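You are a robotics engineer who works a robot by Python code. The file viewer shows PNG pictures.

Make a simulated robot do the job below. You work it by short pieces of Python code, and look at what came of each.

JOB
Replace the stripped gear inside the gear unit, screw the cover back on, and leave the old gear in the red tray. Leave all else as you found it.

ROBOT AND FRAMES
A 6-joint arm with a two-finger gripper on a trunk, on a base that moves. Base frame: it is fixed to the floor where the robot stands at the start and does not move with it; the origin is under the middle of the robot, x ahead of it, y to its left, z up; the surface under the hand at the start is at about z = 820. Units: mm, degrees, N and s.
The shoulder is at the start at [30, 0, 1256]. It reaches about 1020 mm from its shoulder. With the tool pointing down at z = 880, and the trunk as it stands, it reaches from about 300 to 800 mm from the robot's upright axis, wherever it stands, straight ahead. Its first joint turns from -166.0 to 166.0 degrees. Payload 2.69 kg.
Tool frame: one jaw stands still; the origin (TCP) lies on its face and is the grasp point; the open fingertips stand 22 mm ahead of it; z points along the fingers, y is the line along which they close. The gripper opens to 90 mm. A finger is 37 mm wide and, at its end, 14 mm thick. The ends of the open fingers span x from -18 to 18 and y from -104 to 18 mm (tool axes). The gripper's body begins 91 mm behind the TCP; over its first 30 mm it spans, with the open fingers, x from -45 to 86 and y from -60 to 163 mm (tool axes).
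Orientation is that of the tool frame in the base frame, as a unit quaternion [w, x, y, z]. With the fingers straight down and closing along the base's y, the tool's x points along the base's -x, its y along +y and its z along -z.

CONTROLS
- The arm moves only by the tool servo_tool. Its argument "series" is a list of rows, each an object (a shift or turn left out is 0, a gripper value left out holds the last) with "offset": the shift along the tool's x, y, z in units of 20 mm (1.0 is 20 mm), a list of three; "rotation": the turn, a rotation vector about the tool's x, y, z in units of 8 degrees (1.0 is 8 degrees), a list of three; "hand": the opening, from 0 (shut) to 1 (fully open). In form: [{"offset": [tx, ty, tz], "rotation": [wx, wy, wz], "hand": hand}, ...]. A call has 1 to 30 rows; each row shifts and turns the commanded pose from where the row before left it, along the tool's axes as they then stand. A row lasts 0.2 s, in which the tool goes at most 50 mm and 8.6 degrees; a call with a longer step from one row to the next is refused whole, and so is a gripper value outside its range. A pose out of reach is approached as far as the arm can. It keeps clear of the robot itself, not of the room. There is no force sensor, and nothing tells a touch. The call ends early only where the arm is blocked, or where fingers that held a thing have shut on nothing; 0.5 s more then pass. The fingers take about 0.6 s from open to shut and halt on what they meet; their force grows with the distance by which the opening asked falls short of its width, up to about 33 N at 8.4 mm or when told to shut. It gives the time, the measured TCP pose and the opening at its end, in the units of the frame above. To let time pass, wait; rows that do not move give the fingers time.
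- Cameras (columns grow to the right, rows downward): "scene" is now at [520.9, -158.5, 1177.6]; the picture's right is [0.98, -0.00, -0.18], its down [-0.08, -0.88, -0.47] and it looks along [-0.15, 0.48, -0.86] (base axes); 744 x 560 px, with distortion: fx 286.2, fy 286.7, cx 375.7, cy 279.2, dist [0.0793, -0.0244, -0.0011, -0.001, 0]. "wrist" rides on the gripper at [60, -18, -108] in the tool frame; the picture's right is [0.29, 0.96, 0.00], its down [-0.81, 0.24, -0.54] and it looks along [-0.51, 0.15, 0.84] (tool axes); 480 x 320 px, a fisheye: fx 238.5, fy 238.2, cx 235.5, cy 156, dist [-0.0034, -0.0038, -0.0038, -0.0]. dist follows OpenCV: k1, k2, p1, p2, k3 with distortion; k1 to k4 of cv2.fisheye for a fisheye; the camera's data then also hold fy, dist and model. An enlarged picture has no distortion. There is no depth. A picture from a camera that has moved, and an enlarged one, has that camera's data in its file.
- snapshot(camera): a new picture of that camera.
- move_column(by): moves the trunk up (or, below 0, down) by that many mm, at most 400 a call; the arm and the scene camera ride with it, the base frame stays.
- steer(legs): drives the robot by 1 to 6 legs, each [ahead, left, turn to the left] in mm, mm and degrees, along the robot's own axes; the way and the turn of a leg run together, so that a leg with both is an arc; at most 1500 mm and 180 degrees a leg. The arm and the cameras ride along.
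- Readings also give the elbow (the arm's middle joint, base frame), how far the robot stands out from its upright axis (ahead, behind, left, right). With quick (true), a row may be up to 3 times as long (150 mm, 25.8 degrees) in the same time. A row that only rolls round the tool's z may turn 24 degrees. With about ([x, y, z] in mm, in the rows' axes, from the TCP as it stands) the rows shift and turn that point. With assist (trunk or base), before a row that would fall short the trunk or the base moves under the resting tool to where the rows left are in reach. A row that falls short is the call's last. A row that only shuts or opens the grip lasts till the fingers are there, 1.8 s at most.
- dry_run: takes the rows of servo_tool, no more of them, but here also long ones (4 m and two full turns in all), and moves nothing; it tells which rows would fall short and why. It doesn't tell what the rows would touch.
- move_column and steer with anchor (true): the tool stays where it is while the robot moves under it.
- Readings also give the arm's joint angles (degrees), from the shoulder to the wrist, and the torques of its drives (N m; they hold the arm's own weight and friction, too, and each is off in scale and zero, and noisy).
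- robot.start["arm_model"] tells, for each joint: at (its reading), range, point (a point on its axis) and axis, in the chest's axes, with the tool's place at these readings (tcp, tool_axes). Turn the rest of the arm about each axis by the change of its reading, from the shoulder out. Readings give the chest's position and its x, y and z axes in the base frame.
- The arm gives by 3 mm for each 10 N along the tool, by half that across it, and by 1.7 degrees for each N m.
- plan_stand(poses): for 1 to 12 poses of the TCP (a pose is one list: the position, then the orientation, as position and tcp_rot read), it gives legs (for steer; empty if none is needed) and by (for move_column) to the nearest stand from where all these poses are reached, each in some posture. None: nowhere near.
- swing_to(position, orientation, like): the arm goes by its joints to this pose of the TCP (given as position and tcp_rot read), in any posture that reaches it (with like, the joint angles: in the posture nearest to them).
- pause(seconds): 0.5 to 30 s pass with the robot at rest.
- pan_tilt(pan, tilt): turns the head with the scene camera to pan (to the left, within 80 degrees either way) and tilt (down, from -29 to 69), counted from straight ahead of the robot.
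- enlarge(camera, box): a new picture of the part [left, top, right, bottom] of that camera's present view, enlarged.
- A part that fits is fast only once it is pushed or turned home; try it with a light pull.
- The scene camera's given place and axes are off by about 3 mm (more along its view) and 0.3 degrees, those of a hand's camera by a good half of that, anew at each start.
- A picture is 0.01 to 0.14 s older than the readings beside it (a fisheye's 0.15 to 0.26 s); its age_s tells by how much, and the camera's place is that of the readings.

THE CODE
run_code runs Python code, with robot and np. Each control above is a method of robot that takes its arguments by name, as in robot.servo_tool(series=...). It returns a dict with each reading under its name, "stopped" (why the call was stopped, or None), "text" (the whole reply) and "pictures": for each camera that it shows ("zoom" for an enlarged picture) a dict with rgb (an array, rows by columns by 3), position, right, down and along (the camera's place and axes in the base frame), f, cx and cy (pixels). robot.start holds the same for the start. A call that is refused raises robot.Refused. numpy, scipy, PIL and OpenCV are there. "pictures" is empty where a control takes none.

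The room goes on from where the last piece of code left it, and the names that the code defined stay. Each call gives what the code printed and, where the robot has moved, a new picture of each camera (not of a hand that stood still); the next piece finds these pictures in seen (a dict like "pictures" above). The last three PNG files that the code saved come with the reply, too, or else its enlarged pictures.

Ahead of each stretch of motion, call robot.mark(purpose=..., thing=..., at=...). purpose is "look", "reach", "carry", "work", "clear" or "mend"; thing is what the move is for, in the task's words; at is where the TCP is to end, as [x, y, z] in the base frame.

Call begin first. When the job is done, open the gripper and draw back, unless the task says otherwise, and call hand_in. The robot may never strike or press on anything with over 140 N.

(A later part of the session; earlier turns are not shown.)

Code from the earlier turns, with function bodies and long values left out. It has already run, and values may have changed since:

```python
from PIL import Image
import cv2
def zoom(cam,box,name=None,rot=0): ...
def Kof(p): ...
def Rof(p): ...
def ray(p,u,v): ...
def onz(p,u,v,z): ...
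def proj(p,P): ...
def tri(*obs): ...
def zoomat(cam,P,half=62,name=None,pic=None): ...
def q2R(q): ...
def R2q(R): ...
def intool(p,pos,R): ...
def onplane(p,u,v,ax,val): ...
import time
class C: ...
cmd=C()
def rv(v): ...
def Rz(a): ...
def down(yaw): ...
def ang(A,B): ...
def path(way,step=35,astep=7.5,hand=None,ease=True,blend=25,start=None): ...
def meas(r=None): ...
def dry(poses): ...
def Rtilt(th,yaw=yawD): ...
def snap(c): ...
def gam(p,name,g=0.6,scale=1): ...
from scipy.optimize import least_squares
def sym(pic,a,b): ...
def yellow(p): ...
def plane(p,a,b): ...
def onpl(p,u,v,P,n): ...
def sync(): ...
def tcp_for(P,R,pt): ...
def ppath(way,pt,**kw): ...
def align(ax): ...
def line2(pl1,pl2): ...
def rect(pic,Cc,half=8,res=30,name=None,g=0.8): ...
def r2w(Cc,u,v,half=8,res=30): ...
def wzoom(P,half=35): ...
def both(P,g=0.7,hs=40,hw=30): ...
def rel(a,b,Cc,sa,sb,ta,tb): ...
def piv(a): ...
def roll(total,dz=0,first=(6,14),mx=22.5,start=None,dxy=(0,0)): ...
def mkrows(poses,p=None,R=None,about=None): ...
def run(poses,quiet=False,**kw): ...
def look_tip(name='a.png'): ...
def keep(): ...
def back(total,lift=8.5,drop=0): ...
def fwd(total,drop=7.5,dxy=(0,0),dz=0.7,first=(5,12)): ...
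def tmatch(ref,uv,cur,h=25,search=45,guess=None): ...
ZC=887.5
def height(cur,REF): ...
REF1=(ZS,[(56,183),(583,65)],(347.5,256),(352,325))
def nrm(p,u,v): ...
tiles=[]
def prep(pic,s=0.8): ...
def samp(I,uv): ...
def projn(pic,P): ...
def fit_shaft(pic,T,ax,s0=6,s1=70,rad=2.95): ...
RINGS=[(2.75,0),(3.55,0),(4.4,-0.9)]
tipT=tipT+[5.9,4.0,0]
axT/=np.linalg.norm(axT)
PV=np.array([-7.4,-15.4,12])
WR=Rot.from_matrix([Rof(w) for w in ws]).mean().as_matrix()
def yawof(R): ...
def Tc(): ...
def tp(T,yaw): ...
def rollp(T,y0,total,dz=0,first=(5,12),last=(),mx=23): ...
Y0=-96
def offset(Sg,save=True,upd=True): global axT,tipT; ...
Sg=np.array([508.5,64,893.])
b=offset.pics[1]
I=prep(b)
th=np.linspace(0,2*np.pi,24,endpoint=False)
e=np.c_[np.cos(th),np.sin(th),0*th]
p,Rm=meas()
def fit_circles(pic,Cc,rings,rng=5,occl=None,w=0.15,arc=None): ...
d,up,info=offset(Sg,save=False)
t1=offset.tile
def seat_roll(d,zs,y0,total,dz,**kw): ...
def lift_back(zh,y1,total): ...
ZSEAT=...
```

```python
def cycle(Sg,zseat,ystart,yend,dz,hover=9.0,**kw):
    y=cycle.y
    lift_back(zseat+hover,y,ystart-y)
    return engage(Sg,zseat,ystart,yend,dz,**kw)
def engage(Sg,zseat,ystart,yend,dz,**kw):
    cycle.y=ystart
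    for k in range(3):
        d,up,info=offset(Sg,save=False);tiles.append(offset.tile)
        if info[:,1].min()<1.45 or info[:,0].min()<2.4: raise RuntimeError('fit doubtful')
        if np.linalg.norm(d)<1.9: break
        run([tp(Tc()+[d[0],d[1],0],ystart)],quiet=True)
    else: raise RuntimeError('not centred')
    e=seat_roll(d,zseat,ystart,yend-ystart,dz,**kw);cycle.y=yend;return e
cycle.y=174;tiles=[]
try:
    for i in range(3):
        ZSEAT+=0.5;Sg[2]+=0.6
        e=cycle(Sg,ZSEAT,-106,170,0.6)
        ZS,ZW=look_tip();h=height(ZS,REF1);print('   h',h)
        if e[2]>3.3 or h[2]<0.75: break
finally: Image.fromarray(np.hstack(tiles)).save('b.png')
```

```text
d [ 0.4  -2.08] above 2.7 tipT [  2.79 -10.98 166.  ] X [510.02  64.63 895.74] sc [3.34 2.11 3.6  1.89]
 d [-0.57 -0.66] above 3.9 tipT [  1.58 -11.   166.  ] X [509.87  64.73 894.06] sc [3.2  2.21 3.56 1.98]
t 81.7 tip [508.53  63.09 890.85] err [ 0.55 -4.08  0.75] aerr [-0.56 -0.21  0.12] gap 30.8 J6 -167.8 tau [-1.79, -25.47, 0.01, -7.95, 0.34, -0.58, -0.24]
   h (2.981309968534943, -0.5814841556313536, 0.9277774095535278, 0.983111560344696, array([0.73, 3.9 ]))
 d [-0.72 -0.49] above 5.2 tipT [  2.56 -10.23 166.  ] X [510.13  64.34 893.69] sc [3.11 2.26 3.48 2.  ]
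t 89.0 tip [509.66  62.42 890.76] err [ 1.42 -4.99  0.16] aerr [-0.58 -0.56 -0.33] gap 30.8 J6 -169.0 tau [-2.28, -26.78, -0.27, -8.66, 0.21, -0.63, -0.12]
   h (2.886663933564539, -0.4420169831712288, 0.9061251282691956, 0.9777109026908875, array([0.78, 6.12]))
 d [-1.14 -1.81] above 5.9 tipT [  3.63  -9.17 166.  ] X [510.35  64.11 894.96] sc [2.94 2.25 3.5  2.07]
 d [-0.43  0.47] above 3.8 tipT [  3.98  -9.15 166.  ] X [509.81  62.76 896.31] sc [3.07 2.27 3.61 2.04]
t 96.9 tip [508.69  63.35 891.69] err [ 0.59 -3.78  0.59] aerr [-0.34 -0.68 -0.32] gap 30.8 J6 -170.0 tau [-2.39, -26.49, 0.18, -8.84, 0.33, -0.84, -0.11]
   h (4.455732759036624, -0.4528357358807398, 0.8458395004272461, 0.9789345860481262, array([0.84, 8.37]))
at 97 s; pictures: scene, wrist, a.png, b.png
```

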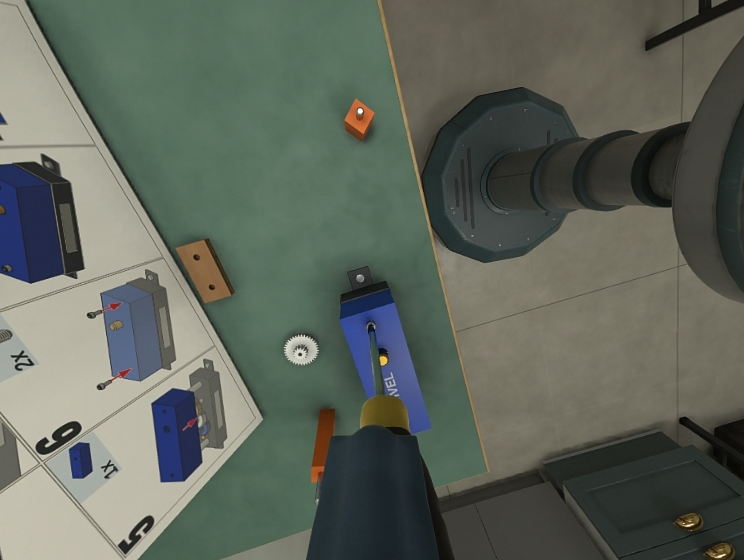

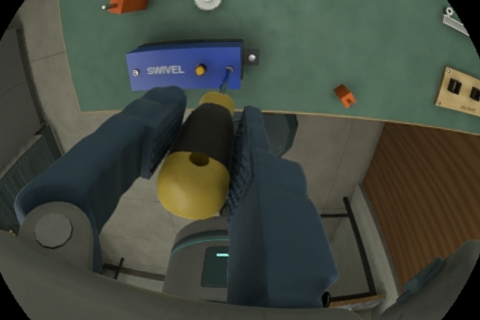

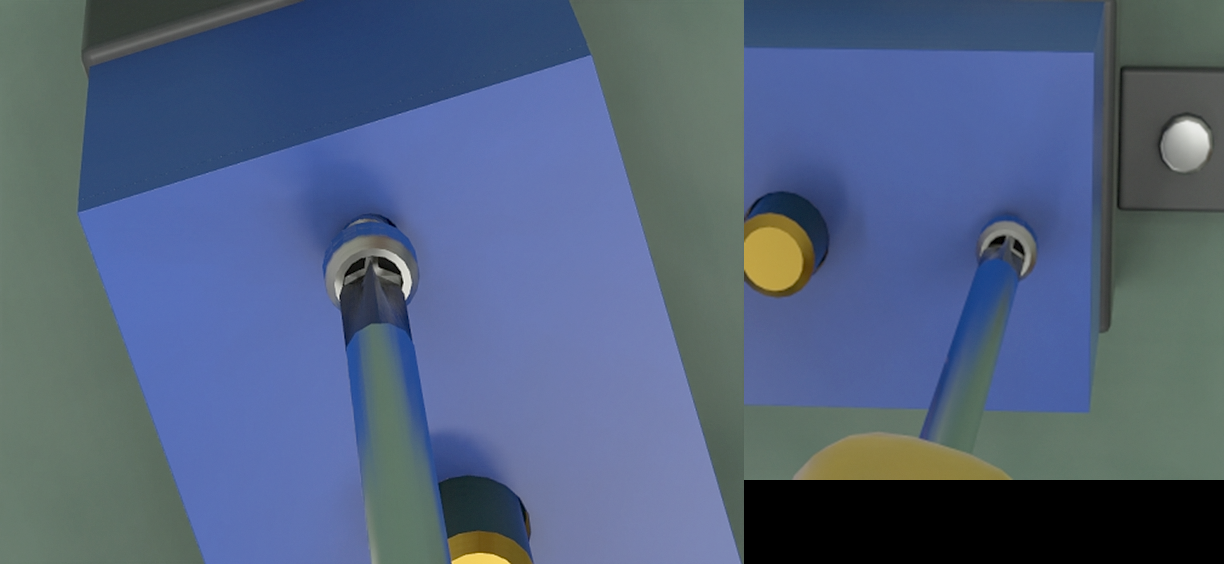

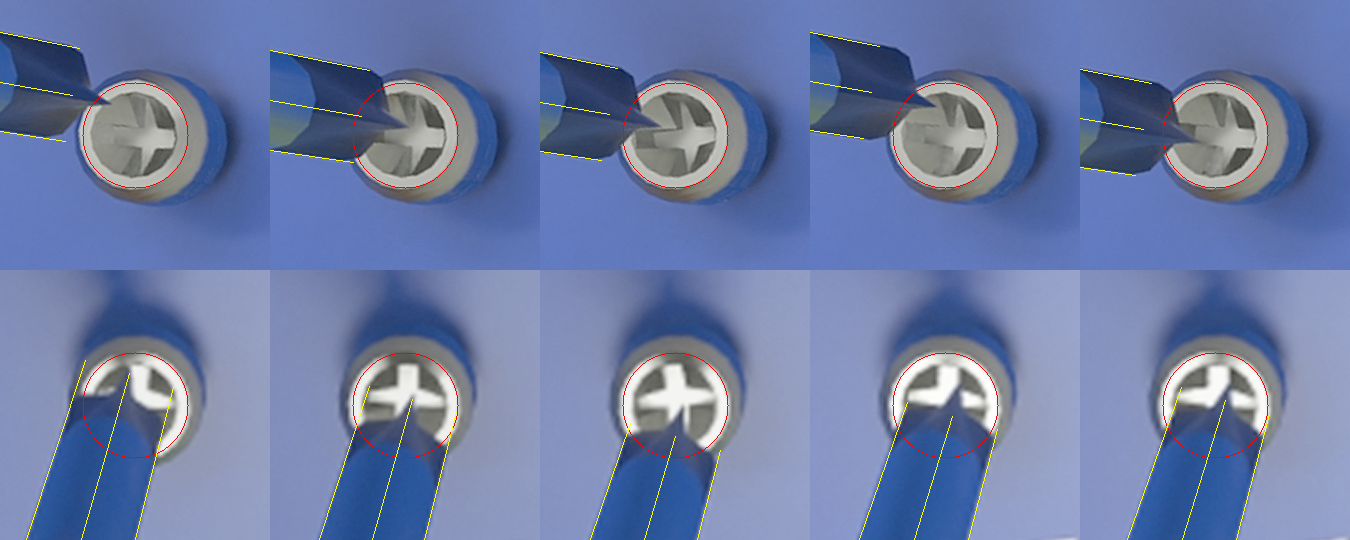

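```python
BIAS=np.array([-3.0,0,0])
def Tc(): return cmd.p+cmd.R@(tipT+BIAS)
def tp(T,yaw):
    R=down(yaw)@align(axT);return [np.array(T,float)-R@(tipT+BIAS),R,None]
def height2(Sg,cc):
    """screw top above the cover, from the scene camera, using two cover corners"""
    time.sleep(0.4)
    a,b=look_tip();ref,cs,s,band=cc
    m=[tmatch(ref,c,a,search=70) for c in cs]
    g=cv2.cvtColor(a['rgb'],cv2.COLOR_RGB2GRAY)
    K=[onz(a,*x[0],ZC) for x in m];u=K[1]-K[0];u/=np.linalg.norm(u);mid=(K[0]+K[1])/2;n=np.array([-u[1],u[0],0]);n*=np.sign(n@(Sg-mid))
    c,sc=fit_circles(a,Sg,RINGS,6,arc=110);o,dr=ray(a,*proj(a,c))
    tpar=((mid-o)@n+11.3)/(dr@n);X=o+dr*tpar
    height2.pics=(a,b);return round(X[2]-ZC,2),round((X-mid)@u,2),round(sc,2),round(min(x[1] for x in m),2)
print(height2(Sg,REF1))
tiles=[];ZSEAT-=1.2
try:
    for i in range(2):
        ZSEAT+=0.5;Sg[2]+=0.6
        e=cycle(Sg,ZSEAT,-108,168,0.6)
        print('   h',height2(Sg,REF1))
        if e[2]>3.8: break
finally: Image.fromarray(np.hstack(tiles)).save('b.png')
```

```text
(np.float64(9.97), np.float64(-0.32), np.float32(2.22), 0.98)
 d [ 0.4  -3.86] above 3.4 tipT [  5.42  -7.91 166.  ] X [510.81  64.65 896.23] sc [3.08 2.2  3.51 1.77]
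 d [-0.41 -0.02] above 5.3 tipT [  4.67  -7.89 166.  ] X [509.33  64.56 893.75] sc [3.04 2.31 3.5  2.05]
t 104.9 tip [511.85  61.97 891.7 ] err [ 5.3  -2.05  1.3 ] aerr [-0.15 -0.17  0.2 ] gap 30.8 J6 -169.4 tau [-1.98, -24.72, 0.04, -6.99, -0.19, -0.23, -0.19]
   h (np.float64(7.52), np.float64(-0.29), np.float32(2.31), 0.97)
 d [1.   0.82] above 4.7 tipT [  4.12  -7.47 166.  ] X [510.65  64.73 894.37] sc [3.39 2.25 3.4  1.93]
t 112.4 tip [509.88  60.56 890.73] err [ 2.1  -3.63 -0.17] aerr [ 0.02 -0.42 -0.03] gap 30.8 J6 -170.0 tau [-1.2, -25.39, 0.53, -7.83, -0.12, -0.12, -0.18]
   h (np.float64(8.1), np.float64(0.01), np.float32(1.99), 0.97)
at 112 s; pictures: scene, wrist, a.png, b.png
```

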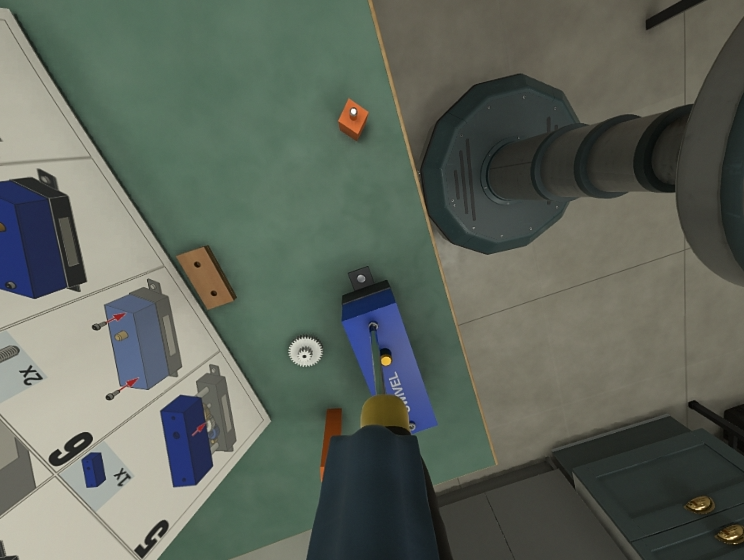

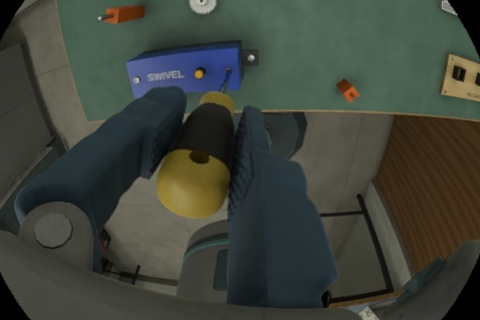

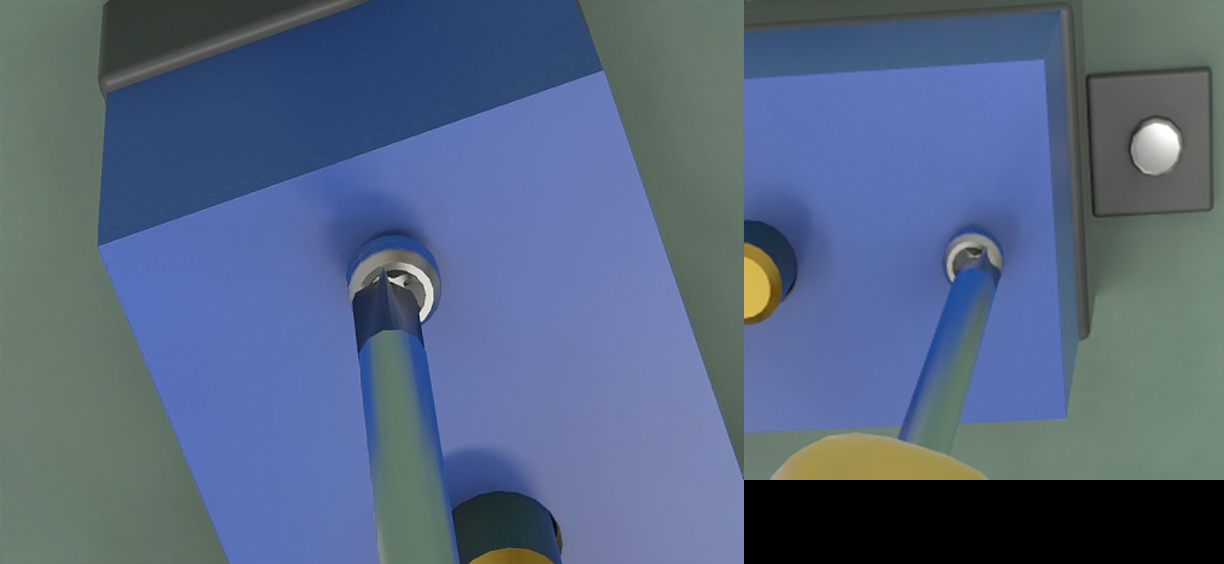

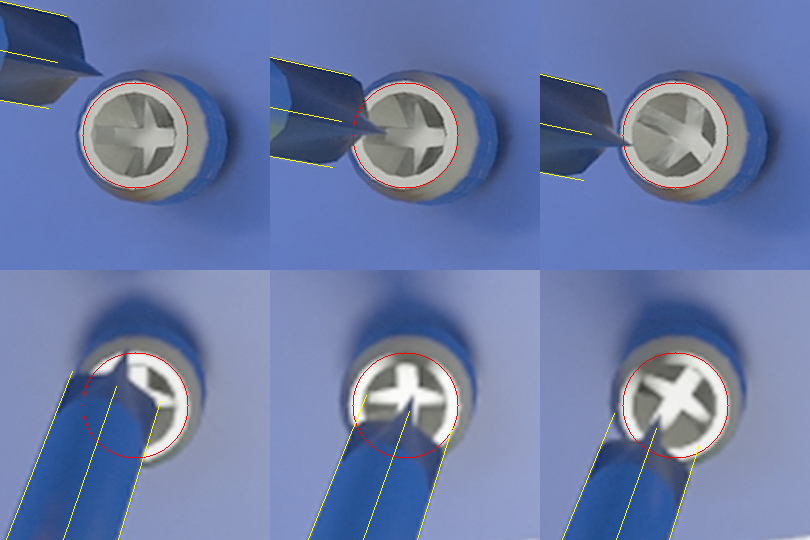

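```python
LM={'brass':([504,96,901],[(4.3,0)]),'sc2':([493.5,182,892],RINGS[:2]),'gear':([590.5,109,838],[(2.2,0)]),'h1':([658.5,19,829],[(3.0,0)]),'h2':([661.5,-12.3,829],[(3.0,0)]),'p1':([583.6,219.6,916],[(1.8,0)]),'p2':([485.2,-104.5,872.5],[(1.8,0)])}
OBS=[]
def gather(names=None,show='a.png'):
    time.sleep(0.5);s=snap('scene');w=snap('wrist');o={'s':s,'w':w,'f':zoom('scene',[305,395,435,493]),'z':{},'read':meas()};rows=[[],[]]
    for n in (names or LM):
        P,rg=LM[n]
        for i,(c,pic) in enumerate((('scene',s),('wrist',w))):
            u,v=proj(pic,P);h,wd=pic['rgb'].shape[:2]
            if 15<u<wd-15 and 8<v<h-10 and (np.array(P)-pic['position'])@pic['along']>0:
                z=zoomat(c,P,45,pic=s) if c=='scene' else wzoom(P,28);o['z'][c,n]=z;rows[i].append(rect(z,P,10,9,g=.7))
            else: rows[i].append(np.zeros((180,180,3),np.uint8))
    OBS.append(o)
    if show: Image.fromarray(np.vstack([np.hstack(r_) for r_ in rows])).save(show)
    return o
o=gather();gam(o['f'],'b.png')
```

```text
at 112 s; pictures: a.png, b.png
```

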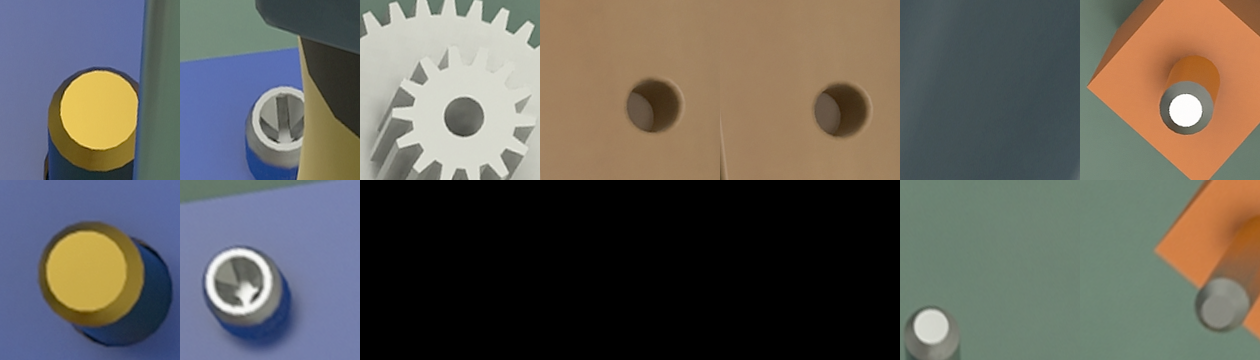

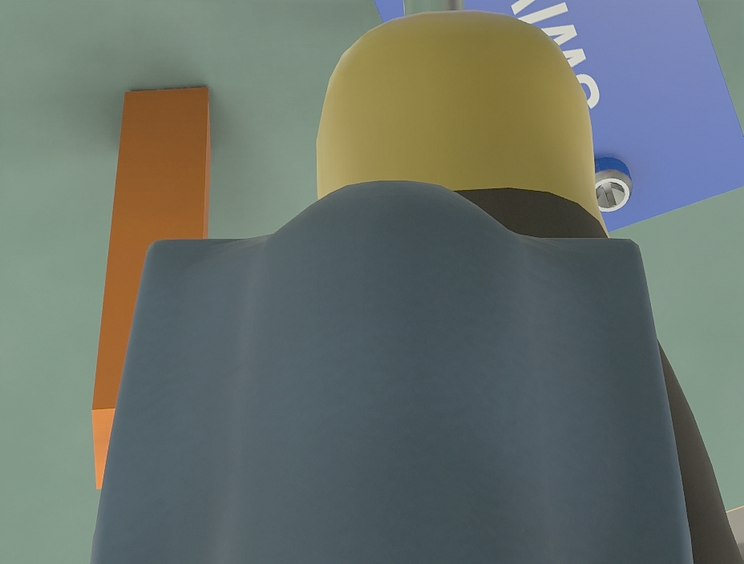

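```python
OBS.clear()
cmd.last=robot.pause(seconds=0.5)
o=gather()
```

```text
at 113 s; pictures: scene, wrist, a.png
```

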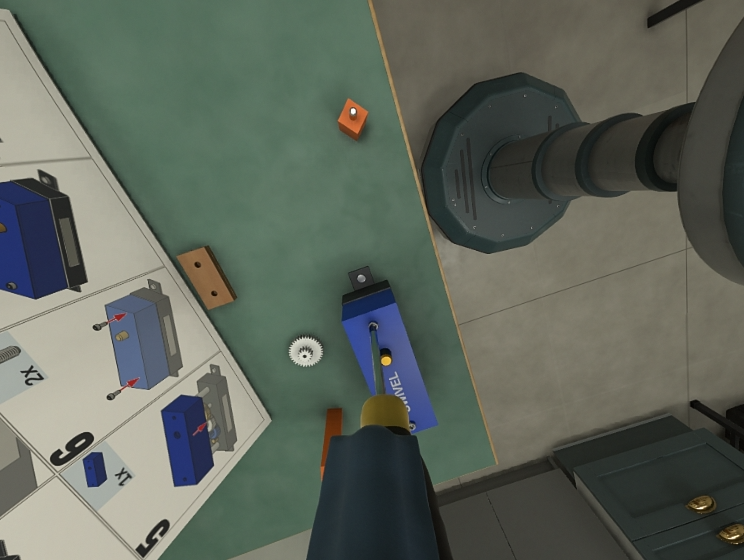

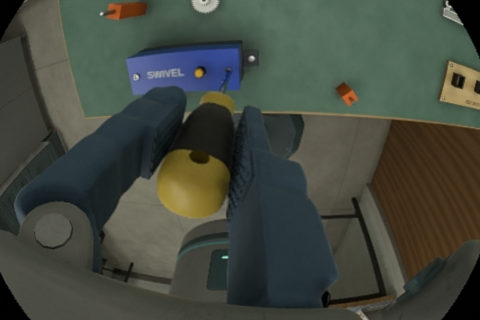

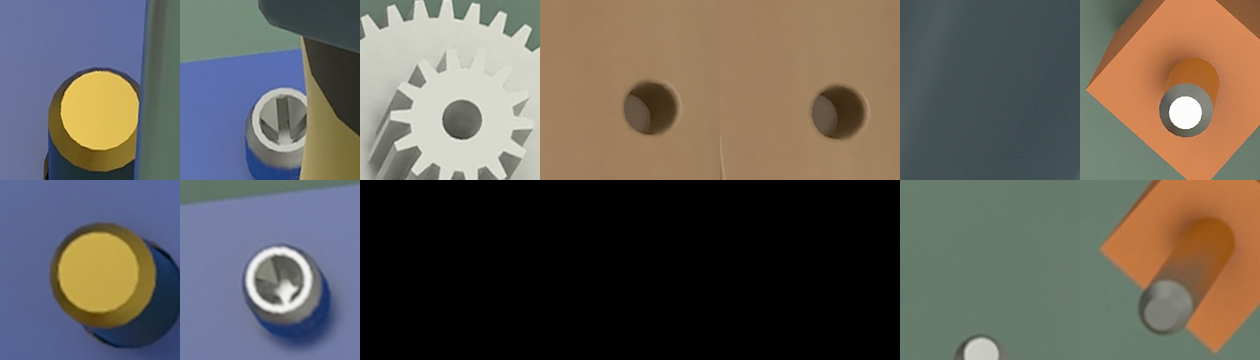

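```python
def hold(ps,n=2): return list(ps)+[[ps[-1][0],ps[-1][1],None]]*n
def lift_back(zh,y1,total):
    T=Tc();T1=np.array([T[0],T[1],zh])
    return run(hold([tp((T+T1)/2,y1),tp(T1,y1)]+rollp(T1,y1,total,0,first=(10,),last=(10,),mx=25),1),quick=True,quiet=True)
lift_back(900,168,-276);cycle.y=-108
d,up,info=offset(Sg)
o=gather(show='b.png')
a,b=offset.pics;A=np.zeros((564,744+480,3),np.uint8);A[:,:744]=a['rgb'];A[:480,744:]=b['rgb'];Image.fromarray(((A/255.)**.7*255).astype(np.uint8)).save('c.png')
```

```text
d [-1.91  0.41] above 6.1 tipT [  4.09  -7.22 166.  ] X [509.68  64.34 894.59] sc [3.34 2.26 3.35 2.03]
at 117 s; pictures: scene, wrist, a.png, b.png, c.png
```

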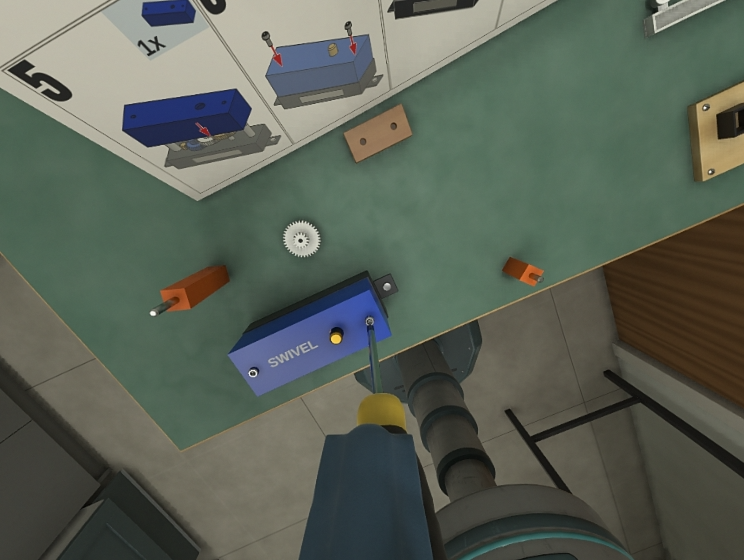

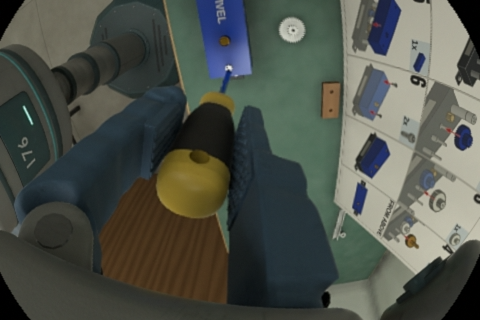

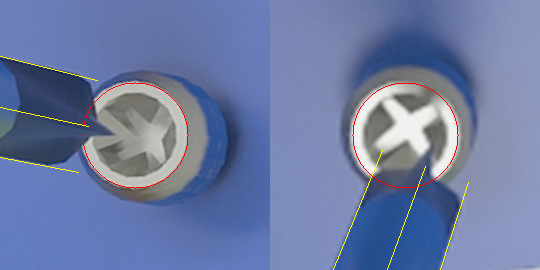

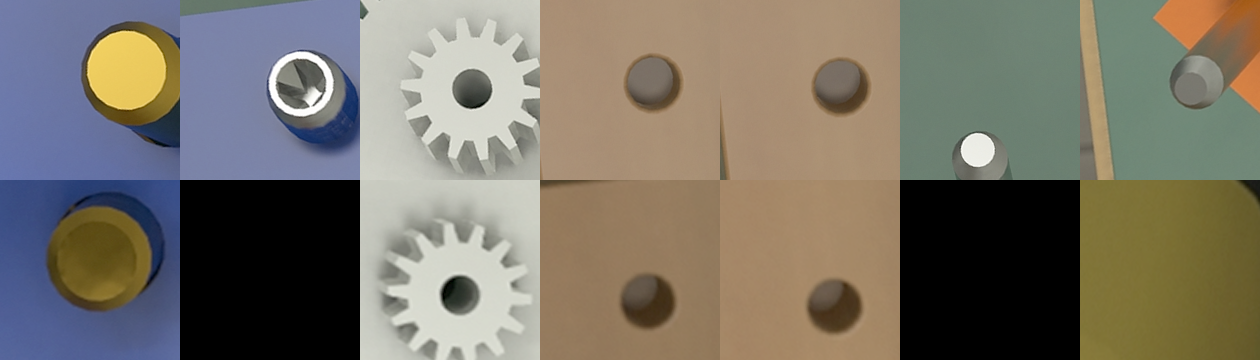

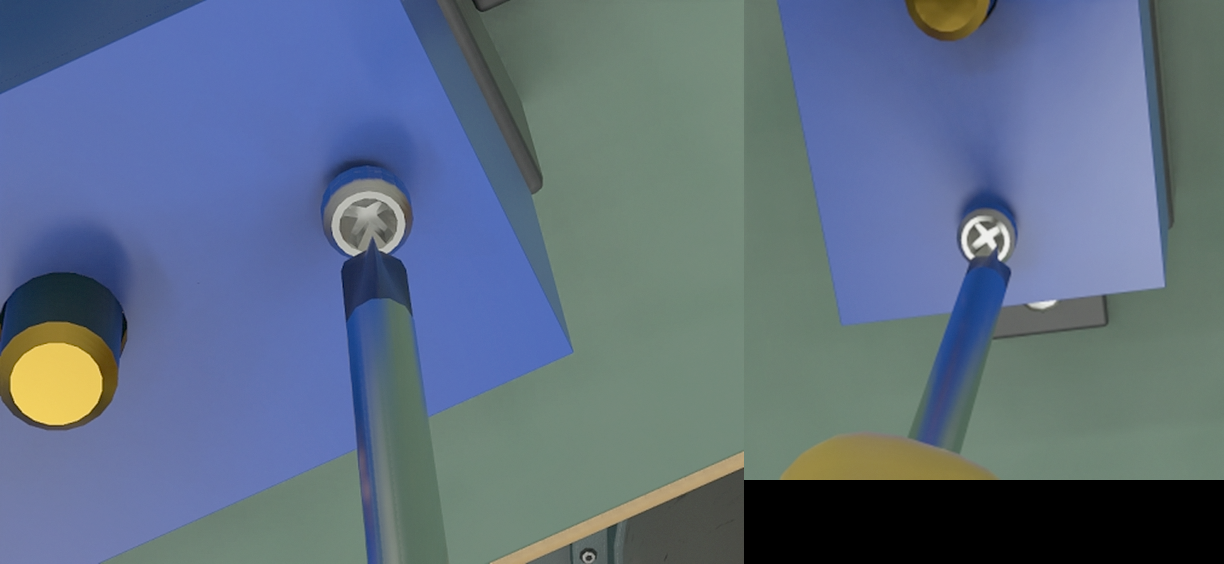

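```python
LM['p1']=([584,212,916],[(1.8,0)])
def extract(o,skip=()):
    o['m']={};t=[]
    for (c,n),z in o['z'].items():
        if (c,n) in skip: continue
        P,rg=LM[n];cc,sc=fit_circles(z,P,rg,6.5,w=0.2);o['m'][c,n]=proj(z,cc)
        im=rect(z,cc,6,10,g=.7).copy();cv2.circle(im,(60,60),int(rg[0][0]*10),(255,0,0),1);cv2.putText(im,c[0]+n+' %.1f'%sc,(2,10),0,.35,(255,255,255));t.append(im)
    return np.hstack(t+[np.zeros((120,120,3),np.uint8)]*(12-len(t)))
def finger(z):
    I=prep(z);v=np.arange(330,560,6.)
    def best(P,N,rng):
        s=np.arange(-rng,rng,.25);Q=P[None]+s[:,None,None]*N;E=np.sqrt(np.linalg.norm(samp(I,Q+N*1.5)-samp(I,Q-N*1.5),axis=-1)).mean(1);return s[E.argmax()]
    u=np.r_[np.arange(185,235,3.),np.arange(555,605,3.)];dv=best(np.c_[u,239.5-(u-150)*0.002],np.array([0,1.]),70)
    L=np.c_[146-(v-246)*55.5/318,v+dv];R_=np.c_[640+(v-246)*54/318,v+dv];du=best(np.r_[L,R_],np.array([1.,0]),60)
    return nrm(z,393+du,239+dv)
Image.fromarray(np.vstack([extract(OBS[0],[('scene','p1')]),extract(OBS[1],[('wrist','p2')])])).save('a.png')
np.set_printoptions(precision=4)
for o in OBS: o['fn']=finger(o['f']);print(o['fn'])
np.set_printoptions(precision=2)
FN0=OBS[0]['fn'].copy();HP=np.array([0,91.1,-162.8])
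def handpose(w):
    R=Rof(w)@WR.T;return w['position']-np.array([0,-1.9,2.1])-R@np.array([60,-18.4,-108]),R
def corr(pic,cam,x,hp,fn=None,dpose=None):
    p,R=hp;k=0 if cam=='wrist' else 9;pos=np.array(pic['position'])+x[k:k+3]+R@x[k+3:k+6];Rc=Rof(pic)
    if cam=='scene':
        dn=fn-FN0;H=R@rv([dn[1]*x[18],dn[0]*x[19],0])@R.T;c=p+R@HP;pos=c+H@(pos-c);Rc=H@Rc
    Rc=Rc@rv(x[k+6:k+9])
    if dpose is not None: D=rv(dpose[3:]);pos=p+dpose[:3]+D@(pos-p);Rc=D@Rc
    q=dict(pic);q['position']=pos;q['right'],q['down'],q['along']=Rc.T;return q
# head gains from geometry
hp=handpose(OBS[0]['w']);F=hp[0]+hp[1]@[0,11.4,21.4];x=np.zeros(20);x[18:]=1
base=nrm(OBS[0]['f'],*proj(OBS[0]['f'],F))
g1=nrm(OBS[0]['f'],*proj(corr(OBS[0]['f'],'scene',x,hp,FN0+[0,.1]),F))-base;g0=nrm(OBS[0]['f'],*proj(corr(OBS[0]['f'],'scene',x,hp,FN0+[.1,0]),F))-base
GAIN=np.array([.1/g1[1],.1/g0[0]]);print(GAIN,base)
X0=np.zeros(20);X0[18:]=GAIN;X0[:3]=[0,1,-1];SG=np.r_[[1.5]*3,[1.2]*3,[.2]*3,[3]*3,[2]*3,[.5]*3,np.abs(GAIN)*.05]
def BA():
    names=sorted({n for o in OBS for c,n in o['m']});L0=np.array([LM[n][0] for n in names],float)
    def res(v,show=False):
        x=v[:20];L=v[20:20+3*len(names)].reshape(-1,3);D=v[20+3*len(names):].reshape(-1,6);out=[(x-X0)/SG,(D/[.3,.3,.3,.06,.06,.06]).ravel(),((L-L0)/30).ravel()];rs=[]
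        for o,dp in zip(OBS,D):
            hp=handpose(o['w'])
            for (c,n),uv in o['m'].items():
                oo,d=ray(corr(o['z'][c,n],c,x,hp,o['fn'],dp),*uv);e=np.cross(L[names.index(n)]-oo,d);out.append(e/.12);rs.append(np.linalg.norm(e))
        if show: print('res',np.array(rs));print(D)
        return np.concatenate(out)
    s=least_squares(res,np.r_[X0,L0.ravel(),np.zeros(6*len(OBS))],loss='soft_l1',f_scale=2);res(s.x,True)
    print(s.x[:9],s.x[9:20]);L=dict(zip(names,s.x[20:20+3*len(names)].reshape(-1,3)));print(L);return s.x[:20],L
XC,LW=BA()
o=OBS[1];hp=handpose(o['w']);ac=corr(a,'scene',XC,hp,o['fn']);bc=corr(b,'wrist',XC,hp)
print('screw1',tri((ac,*offset.obs[0][1:]),(bc,*offset.obs[1][1:])),'corner',tri((ac,573.5,351.5),(bc,842-744,325)))
Xb,e=tri((ac,380,317),(bc,986-744,281));print('band',hp[1].T@(Xb-hp[0]),e)
```

```text
[-0.0078  0.5334]
[-0.0248  0.5293]
[-29.03  33.94] [0.01 0.53]
res [0.02 0.04 0.01 0.03 0.02 0.03 0.06 0.   0.07 0.02 0.06 0.02 0.04 0.03 0.05 0.05 0.03 0.   0.06 0.   0.07]
[[ 0.03  0.03 -0.04 -0.    0.01  0.04]
 [-0.03 -0.03  0.04  0.   -0.01 -0.04]]
[ 0.13  0.69 -1.25  0.09 -0.95  0.19 -0.1   0.07  0.07] [ -0.58   1.39   0.87  -0.67   0.02  -0.33   0.15  -0.09   0.1  -29.02  33.6 ]
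{'brass': array([504.29,  97.29, 897.69]), 'gear': array([591.26, 106.69, 838.  ]), 'h1': array([659.06,  17.09, 831.4 ]), 'h2': array([662.83, -14.53, 831.45]), 'p1': array([582.72, 203.45, 925.8 ]), 'p2': array([ 486.  , -105.71,  876.5 ]), 'sc2': array([494.16, 182.32, 889.7 ])}
screw1 (array([508.25,  63.73, 893.59]), array([0.05, 0.05])) corner (array([484.19,  48.8 , 886.65]), array([0.19, 0.19]))
band [  1.15  -8.74 150.48] [0.49 0.49]
at 117 s; pictures: a.png
```

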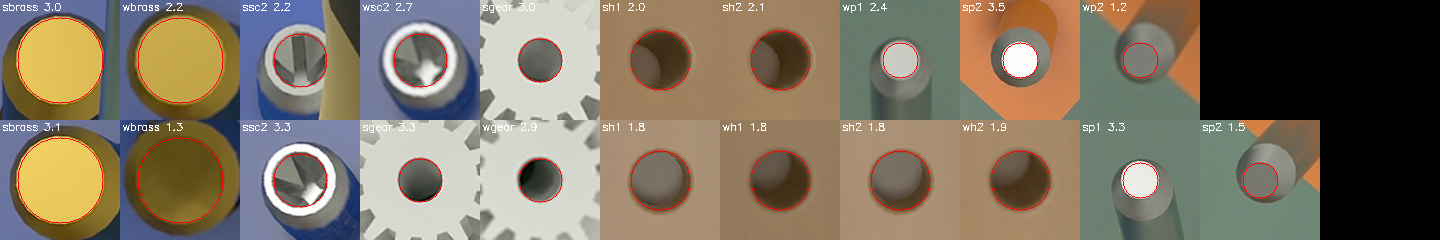

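```python
def view():
    """current hand pose and head play; returns a corrector for pictures"""
    view.w=snap('wrist');view.hp=handpose(view.w);view.fn=finger(zoom('scene',[305,395,435,493]));return view.hp
cs_=lambda pic:corr(pic,'scene',XC,view.hp,view.fn)
cw_=lambda pic:corr(pic,'wrist',XC,view.hp)
def offset(Sg,save=True,upd=True):
    global tipT,axT
    p,Rm=view();T=p+Rm@tipT;a,b=both(T+[0,0,6],hs=40,hw=26);a,b=cs_(a),cw_(b)
    for it in range(2):
        T=p+Rm@tipT;ax=Rm@axT;F=[fit_shaft(a,T,ax),fit_shaft(b,T,ax,s0=10,s1=75)]
        sh=Rm.T@np.r_[np.linalg.solve(np.array([f[0][:2] for f in F]),[f[1] for f in F]),0]
        if upd: tipT=tipT+sh*[1,1,0];axT=tipT-PV;axT=axT/np.linalg.norm(axT)
        if np.linalg.norm(sh)<2.5 or not upd: break
    N=[];D=[];tiles=[];info=[];obs=[]
    for pic,(n,o,k,sc,rr) in zip((a,b),F):
        Tt=T+n*o;c,s2=fit_circles(pic,Sg,RINGS,4,arc=115)
        N.append(n[:2]);D.append((c-Tt)@n);info.append([sc,s2]);obs.append((pic,*proj(pic,c)))
        im=rect(pic,c,9,15,g=0.6).copy();cv2.circle(im,(135,135),53,(255,0,0),1)
        for sg in(-1,1):
            q=[(onz(pic,*proj(pic,Tt+n*(sg*rr+k*s_)-ax*s_),c[2])-c)[:2]*[15,-15]+135 for s_ in (3,40)]
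            cv2.line(im,tuple(q[0].round().astype(int).tolist()),tuple(q[1].round().astype(int).tolist()),(255,255,0),1)
        tiles.append(im)
    d=np.linalg.solve(np.array(N),D);X,e=tri(*obs)
    offset.tile=np.vstack(tiles);offset.pics=(a,b);offset.X=X;offset.obs=obs
    if save: Image.fromarray(np.hstack(tiles)).save('a.png')
    print(' d',d,'above',round(T[2]-X[2],1),'tipT',tipT,'X',X,e[0].round(2),'sc',np.array(info).ravel())
    return d,T[2]-X[2],np.array(info)
BIAS=np.zeros(3);tipT=np.array([2.1,-8,165.4]);PV=np.array([-8.5,-16,12]);axT=(tipT-PV)/np.linalg.norm(tipT-PV)
Sg=np.array([508.3,63.7,893.6]);d,up,info=offset(Sg)
SC1=offset.X.copy();co=Tc()[:2]+d-SC1[:2];print(co,Tc())
Sg=LW['sc2'].copy();T=np.r_[Sg[:2]+co,896.5]
ps=ppath([(Tc()*[1,1,0]+[0,8,915],tp(T,-106)[1]),(T*[1,1,0]+[0,-25,915],tp(T,-95)[1]),(T,tp(T,-93)[1])],tipT,step=25,blend=10)
robot.mark(purpose='reach',thing='far cover screw',at=ps[-1][0].tolist())
r=run(hold(ps,1));d,up,info=offset(Sg)
```

```text
d [-1.95  0.4 ] above 8.0 tipT [  1.77  -7.81 165.4 ] X [508.25  63.73 893.49] 0.06 sc [3.36 2.16 3.25 2.03]
[-2.5   1.62] [507.69  64.95 900.57]
t 119.1 pos [ 510.3  189.3 1062.6] err [ 1.58 -3.02  1.6 ] aerr [-0.08  0.01 -0.32] gap 30.8 q [-22.6, 34.7, 0.0, 106.2, -3.1, 43.4, 117.7] tau [-1.6, -26.8, 0.37, -7.59, 0.06, 0.0, -0.2]
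 d [ 1.48 -0.34] above 7.3 tipT [  0.77  -8.2  165.4 ] X [494.17 182.3  889.8 ] 0.32 sc [3.28 1.9  4.45 2.04]
at 119 s; pictures: scene, wrist, a.png
```

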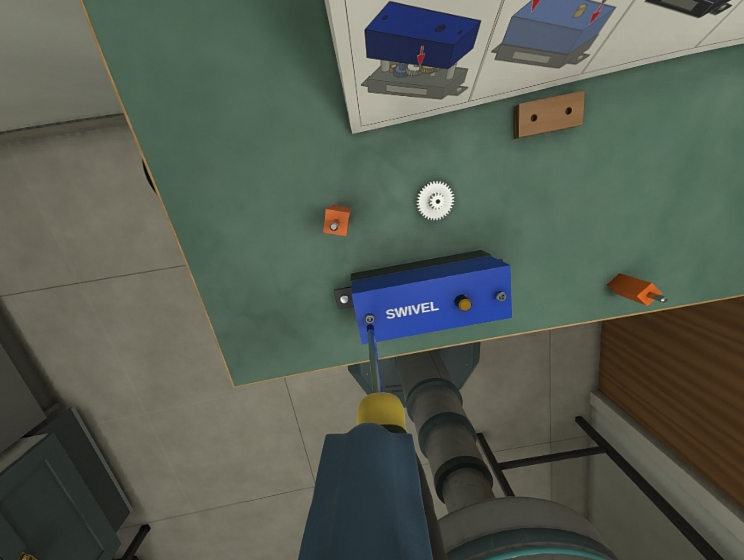

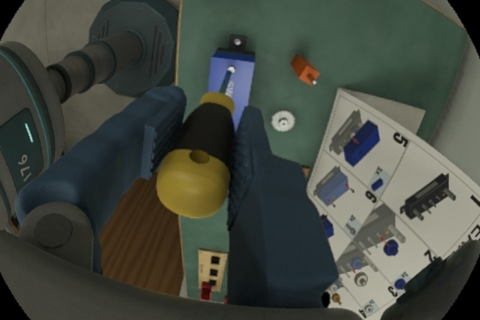

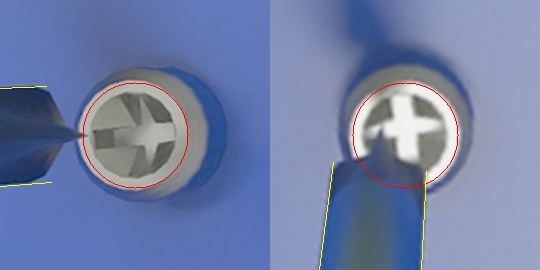

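```python
for n in LW: LM[n]=(LW[n].tolist(),LM[n][1])
o=gather(show=None);o['fn']=finger(o['f']);ex=[extract(o,[('wrist','p2'),('wrist','sc2'),('wrist','h1'),('wrist','h2')])]
def seat(d,zs,y0):
    T=Tc();T1=np.array([T[0]+d[0],T[1]+d[1],zs])
    r=run([tp([T1[0],T1[1],T[2]-3],y0),tp([T1[0],T1[1],(T[2]-3+zs)/2],y0),tp(T1,y0)]);p,Rm=meas();print(p+Rm@tipT);return (p+Rm@tipT)[2]
robot.mark(purpose='work',thing='far cover screw',at=[500,168,1053])
z=seat(d,885.3,-93)
if z<888.9:
    r=run(hold(rollp(Tc(),-93,274,0.8,first=(4,7,10,14)),1),quick=True);p,Rm=meas();print(p+Rm@tipT);cycle.y=181
    o=gather(show=None);o['fn']=finger(o['f']);ex.append(extract(o,[('scene','sc2'),('wrist','sc2')]))
ZS,ZW=look_tip();Image.fromarray(np.vstack(ex)).save('b.png')
```

```text
t 120.1 pos [ 510.2  189.1 1052.8] err [ 0.46 -1.84  2.98] aerr [ 0.16  0.05 -0.17] gap 30.8 q [-22.2, 35.7, 0.0, 106.2, -2.7, 42.2, 117.1] tau [-0.89, -24.35, 0.41, -6.55, -0.28, 0.28, -0.16]
[492.71 180.94 888.32]
t 123.6 pos [ 503.5  164.7 1052.9] err [ 1.32 -1.52  2.28] aerr [ 0.43  0.03 -0.62] gap 30.8 q [-17.1, 33.4, 0.0, 110.8, 6.8, 38.2, -169.9] tau [0.84, -26.05, 0.16, -6.67, -0.66, 0.2, -0.06]
[494.01 182.35 888.51]
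at 124 s; pictures: scene, wrist, a.png, b.png
```

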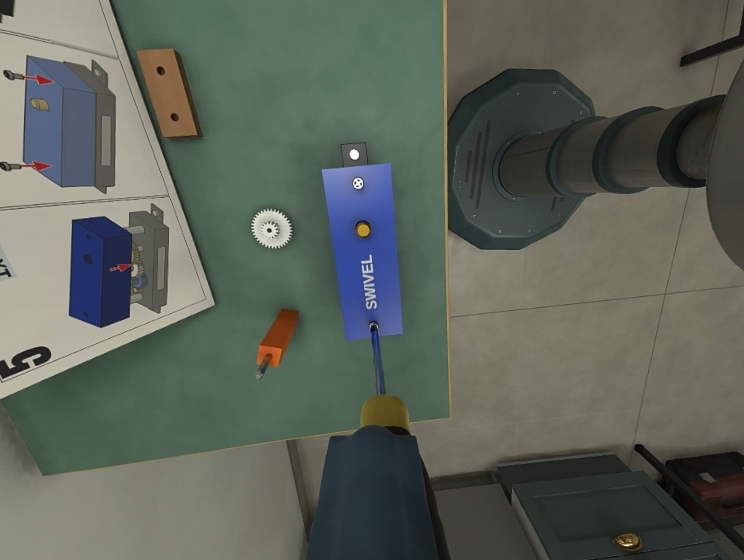

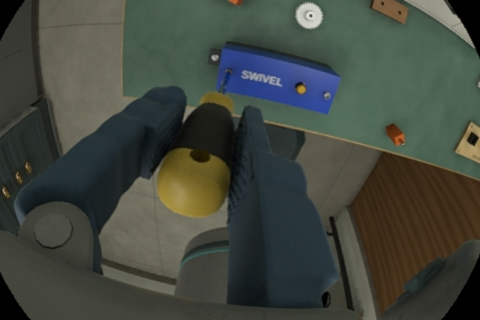

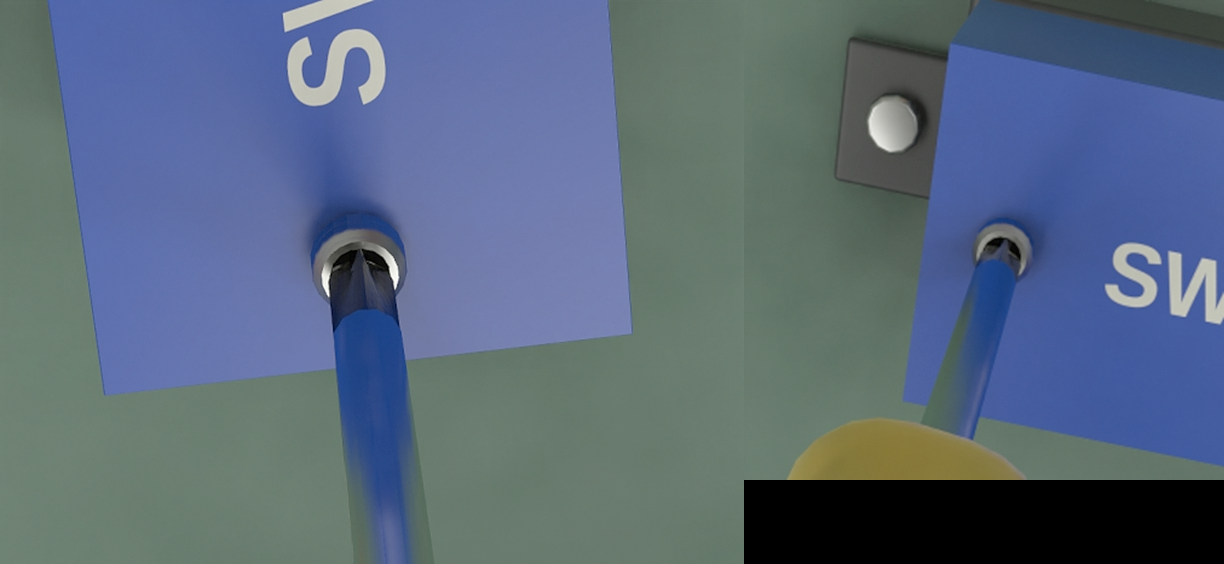

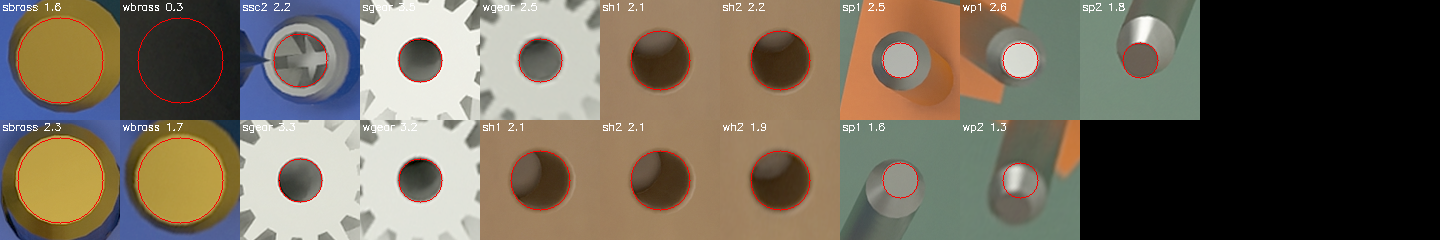

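```python
del OBS[2]['m']['wrist','brass'];del OBS[3]['m']['wrist','p2']
XC,LW=BA()
tiles=[];ZSEAT=885.5
try:
    for i in range(4):
        ZSEAT+=0.6;Sg[2]+=0.6
        e=cycle(Sg,ZSEAT,-98,179,0.6,hover=10)
        if e[2]>4.2: break
finally: Image.fromarray(np.hstack(tiles)).save('b.png')
ZS,ZW=look_tip()
```

```text
res [0.23 0.16 0.09 0.01 0.14 0.05 0.08 0.2  0.13 0.61 0.16 0.24 0.03 0.2  0.29 0.21 0.18 0.2  0.3  0.09 0.32 0.04 0.08 0.23 0.61 0.18 0.14 0.11 0.03 0.05 0.23
 0.6  0.03 0.23 0.16 0.27 2.19 0.14]
[[ 0.2   0.16  0.08  0.09 -0.01  0.13]
 [ 0.01  0.03  0.46 -0.01 -0.01  0.02]
 [-0.01 -0.02 -0.34  0.06 -0.01 -0.01]
 [-0.2  -0.17 -0.16 -0.09  0.03 -0.34]]
[ 0.08  0.78 -1.83 -0.2  -0.83 -0.72 -0.05  0.05  0.35] [ -0.25   1.15   3.41  -0.9    0.64   2.29   0.06  -0.22   0.16 -29.07  33.57]
{'brass': array([504.83,  97.15, 898.41]), 'gear': array([591.97, 106.71, 838.38]), 'h1': array([659.46,  16.91, 832.59]), 'h2': array([663.28, -14.64, 832.56]), 'p1': array([583.27, 204.15, 925.21]), 'p2': array([ 486.58, -105.34,  877.57]), 'sc2': array([494.81, 182.19, 890.36])}
 d [0.25 3.05] above 9.4 tipT [ -0.63  -8.21 165.4 ] X [494.26 182.64 890.04] 0.22 sc [3.22 2.16 4.64 1.85]
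 d [0.4  1.04] above 8.7 tipT [  0.08  -8.18 165.4 ] X [494.25 182.71 889.45] 0.01 sc [3.19 2.17 4.36 2.01]
t 131.4 tip [492.86 181.31 889.76] err [-0.43 -4.72  3.06] aerr [-0.54 -0.72  0.07] gap 30.8 J6 -165.9 tau [-2.58, -26.19, -0.06, -8.24, 0.22, -0.89, -0.11]
 d [ 1.46 -1.86] above 4.7 tipT [  0.13  -8.08 165.4 ] X [496.22 183.54 893.78] 0.52 sc [3.23 1.98 4.31 2.07]
 d [0.3  0.07] above 3.2 tipT [  1.55  -7.97 165.4 ] X [496.37 182.02 895.62] 0.72 sc [3.17 2.14 4.27 2.04]
t 139.4 tip [495.18 182.35 890.41] err [-0.28 -3.32  3.11] aerr [-0.29 -0.53 -0.29] gap 30.8 J6 -167.0 tau [-1.26, -27.11, -0.18, -8.5, 0.12, -0.9, -0.18]
 d [-1.87  1.4 ] above 6.8 tipT [  1.18  -7.68 165.4 ] X [494.84 183.12 891.61] 0.5 sc [3.13 2.14 4.49 1.87]
 d [-0.44 -1.02] above 8.5 tipT [ -1.03  -7.78 165.4 ] X [494.79 182.67 890.57] 0.42 sc [3.21 2.06 4.32 2.09]
t 147.5 tip [494.95 181.19 889.96] err [ 1.97 -2.28  2.06] aerr [0.01 0.24 0.14] gap 30.8 J6 -166.6 tau [-0.4, -26.12, -0.11, -7.36, -0.45, -0.5, -0.12]
 d [1.99 2.74] above 7.5 tipT [ -1.96  -8.02 165.4 ] X [496.92 183.5  894.13] 0.3 sc [3.19 2.17 4.38 1.82]
 d [-0.73  0.17] above 7.5 tipT [ -2.66  -8.05 165.4 ] X [495.8  184.66 891.87] 1.17 sc [3.31 2.16 4.31 1.96]
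t 155.4 tip [493.79 182.24 890.9 ] err [ 0.05 -2.57  2.4 ] aerr [-0.12 -0.48  0.16] gap 30.8 J6 -165.8 tau [-1.83, -25.13, 0.1, -8.2, -0.17, -0.58, -0.06]
at 155 s; pictures: scene, wrist, a.png
```

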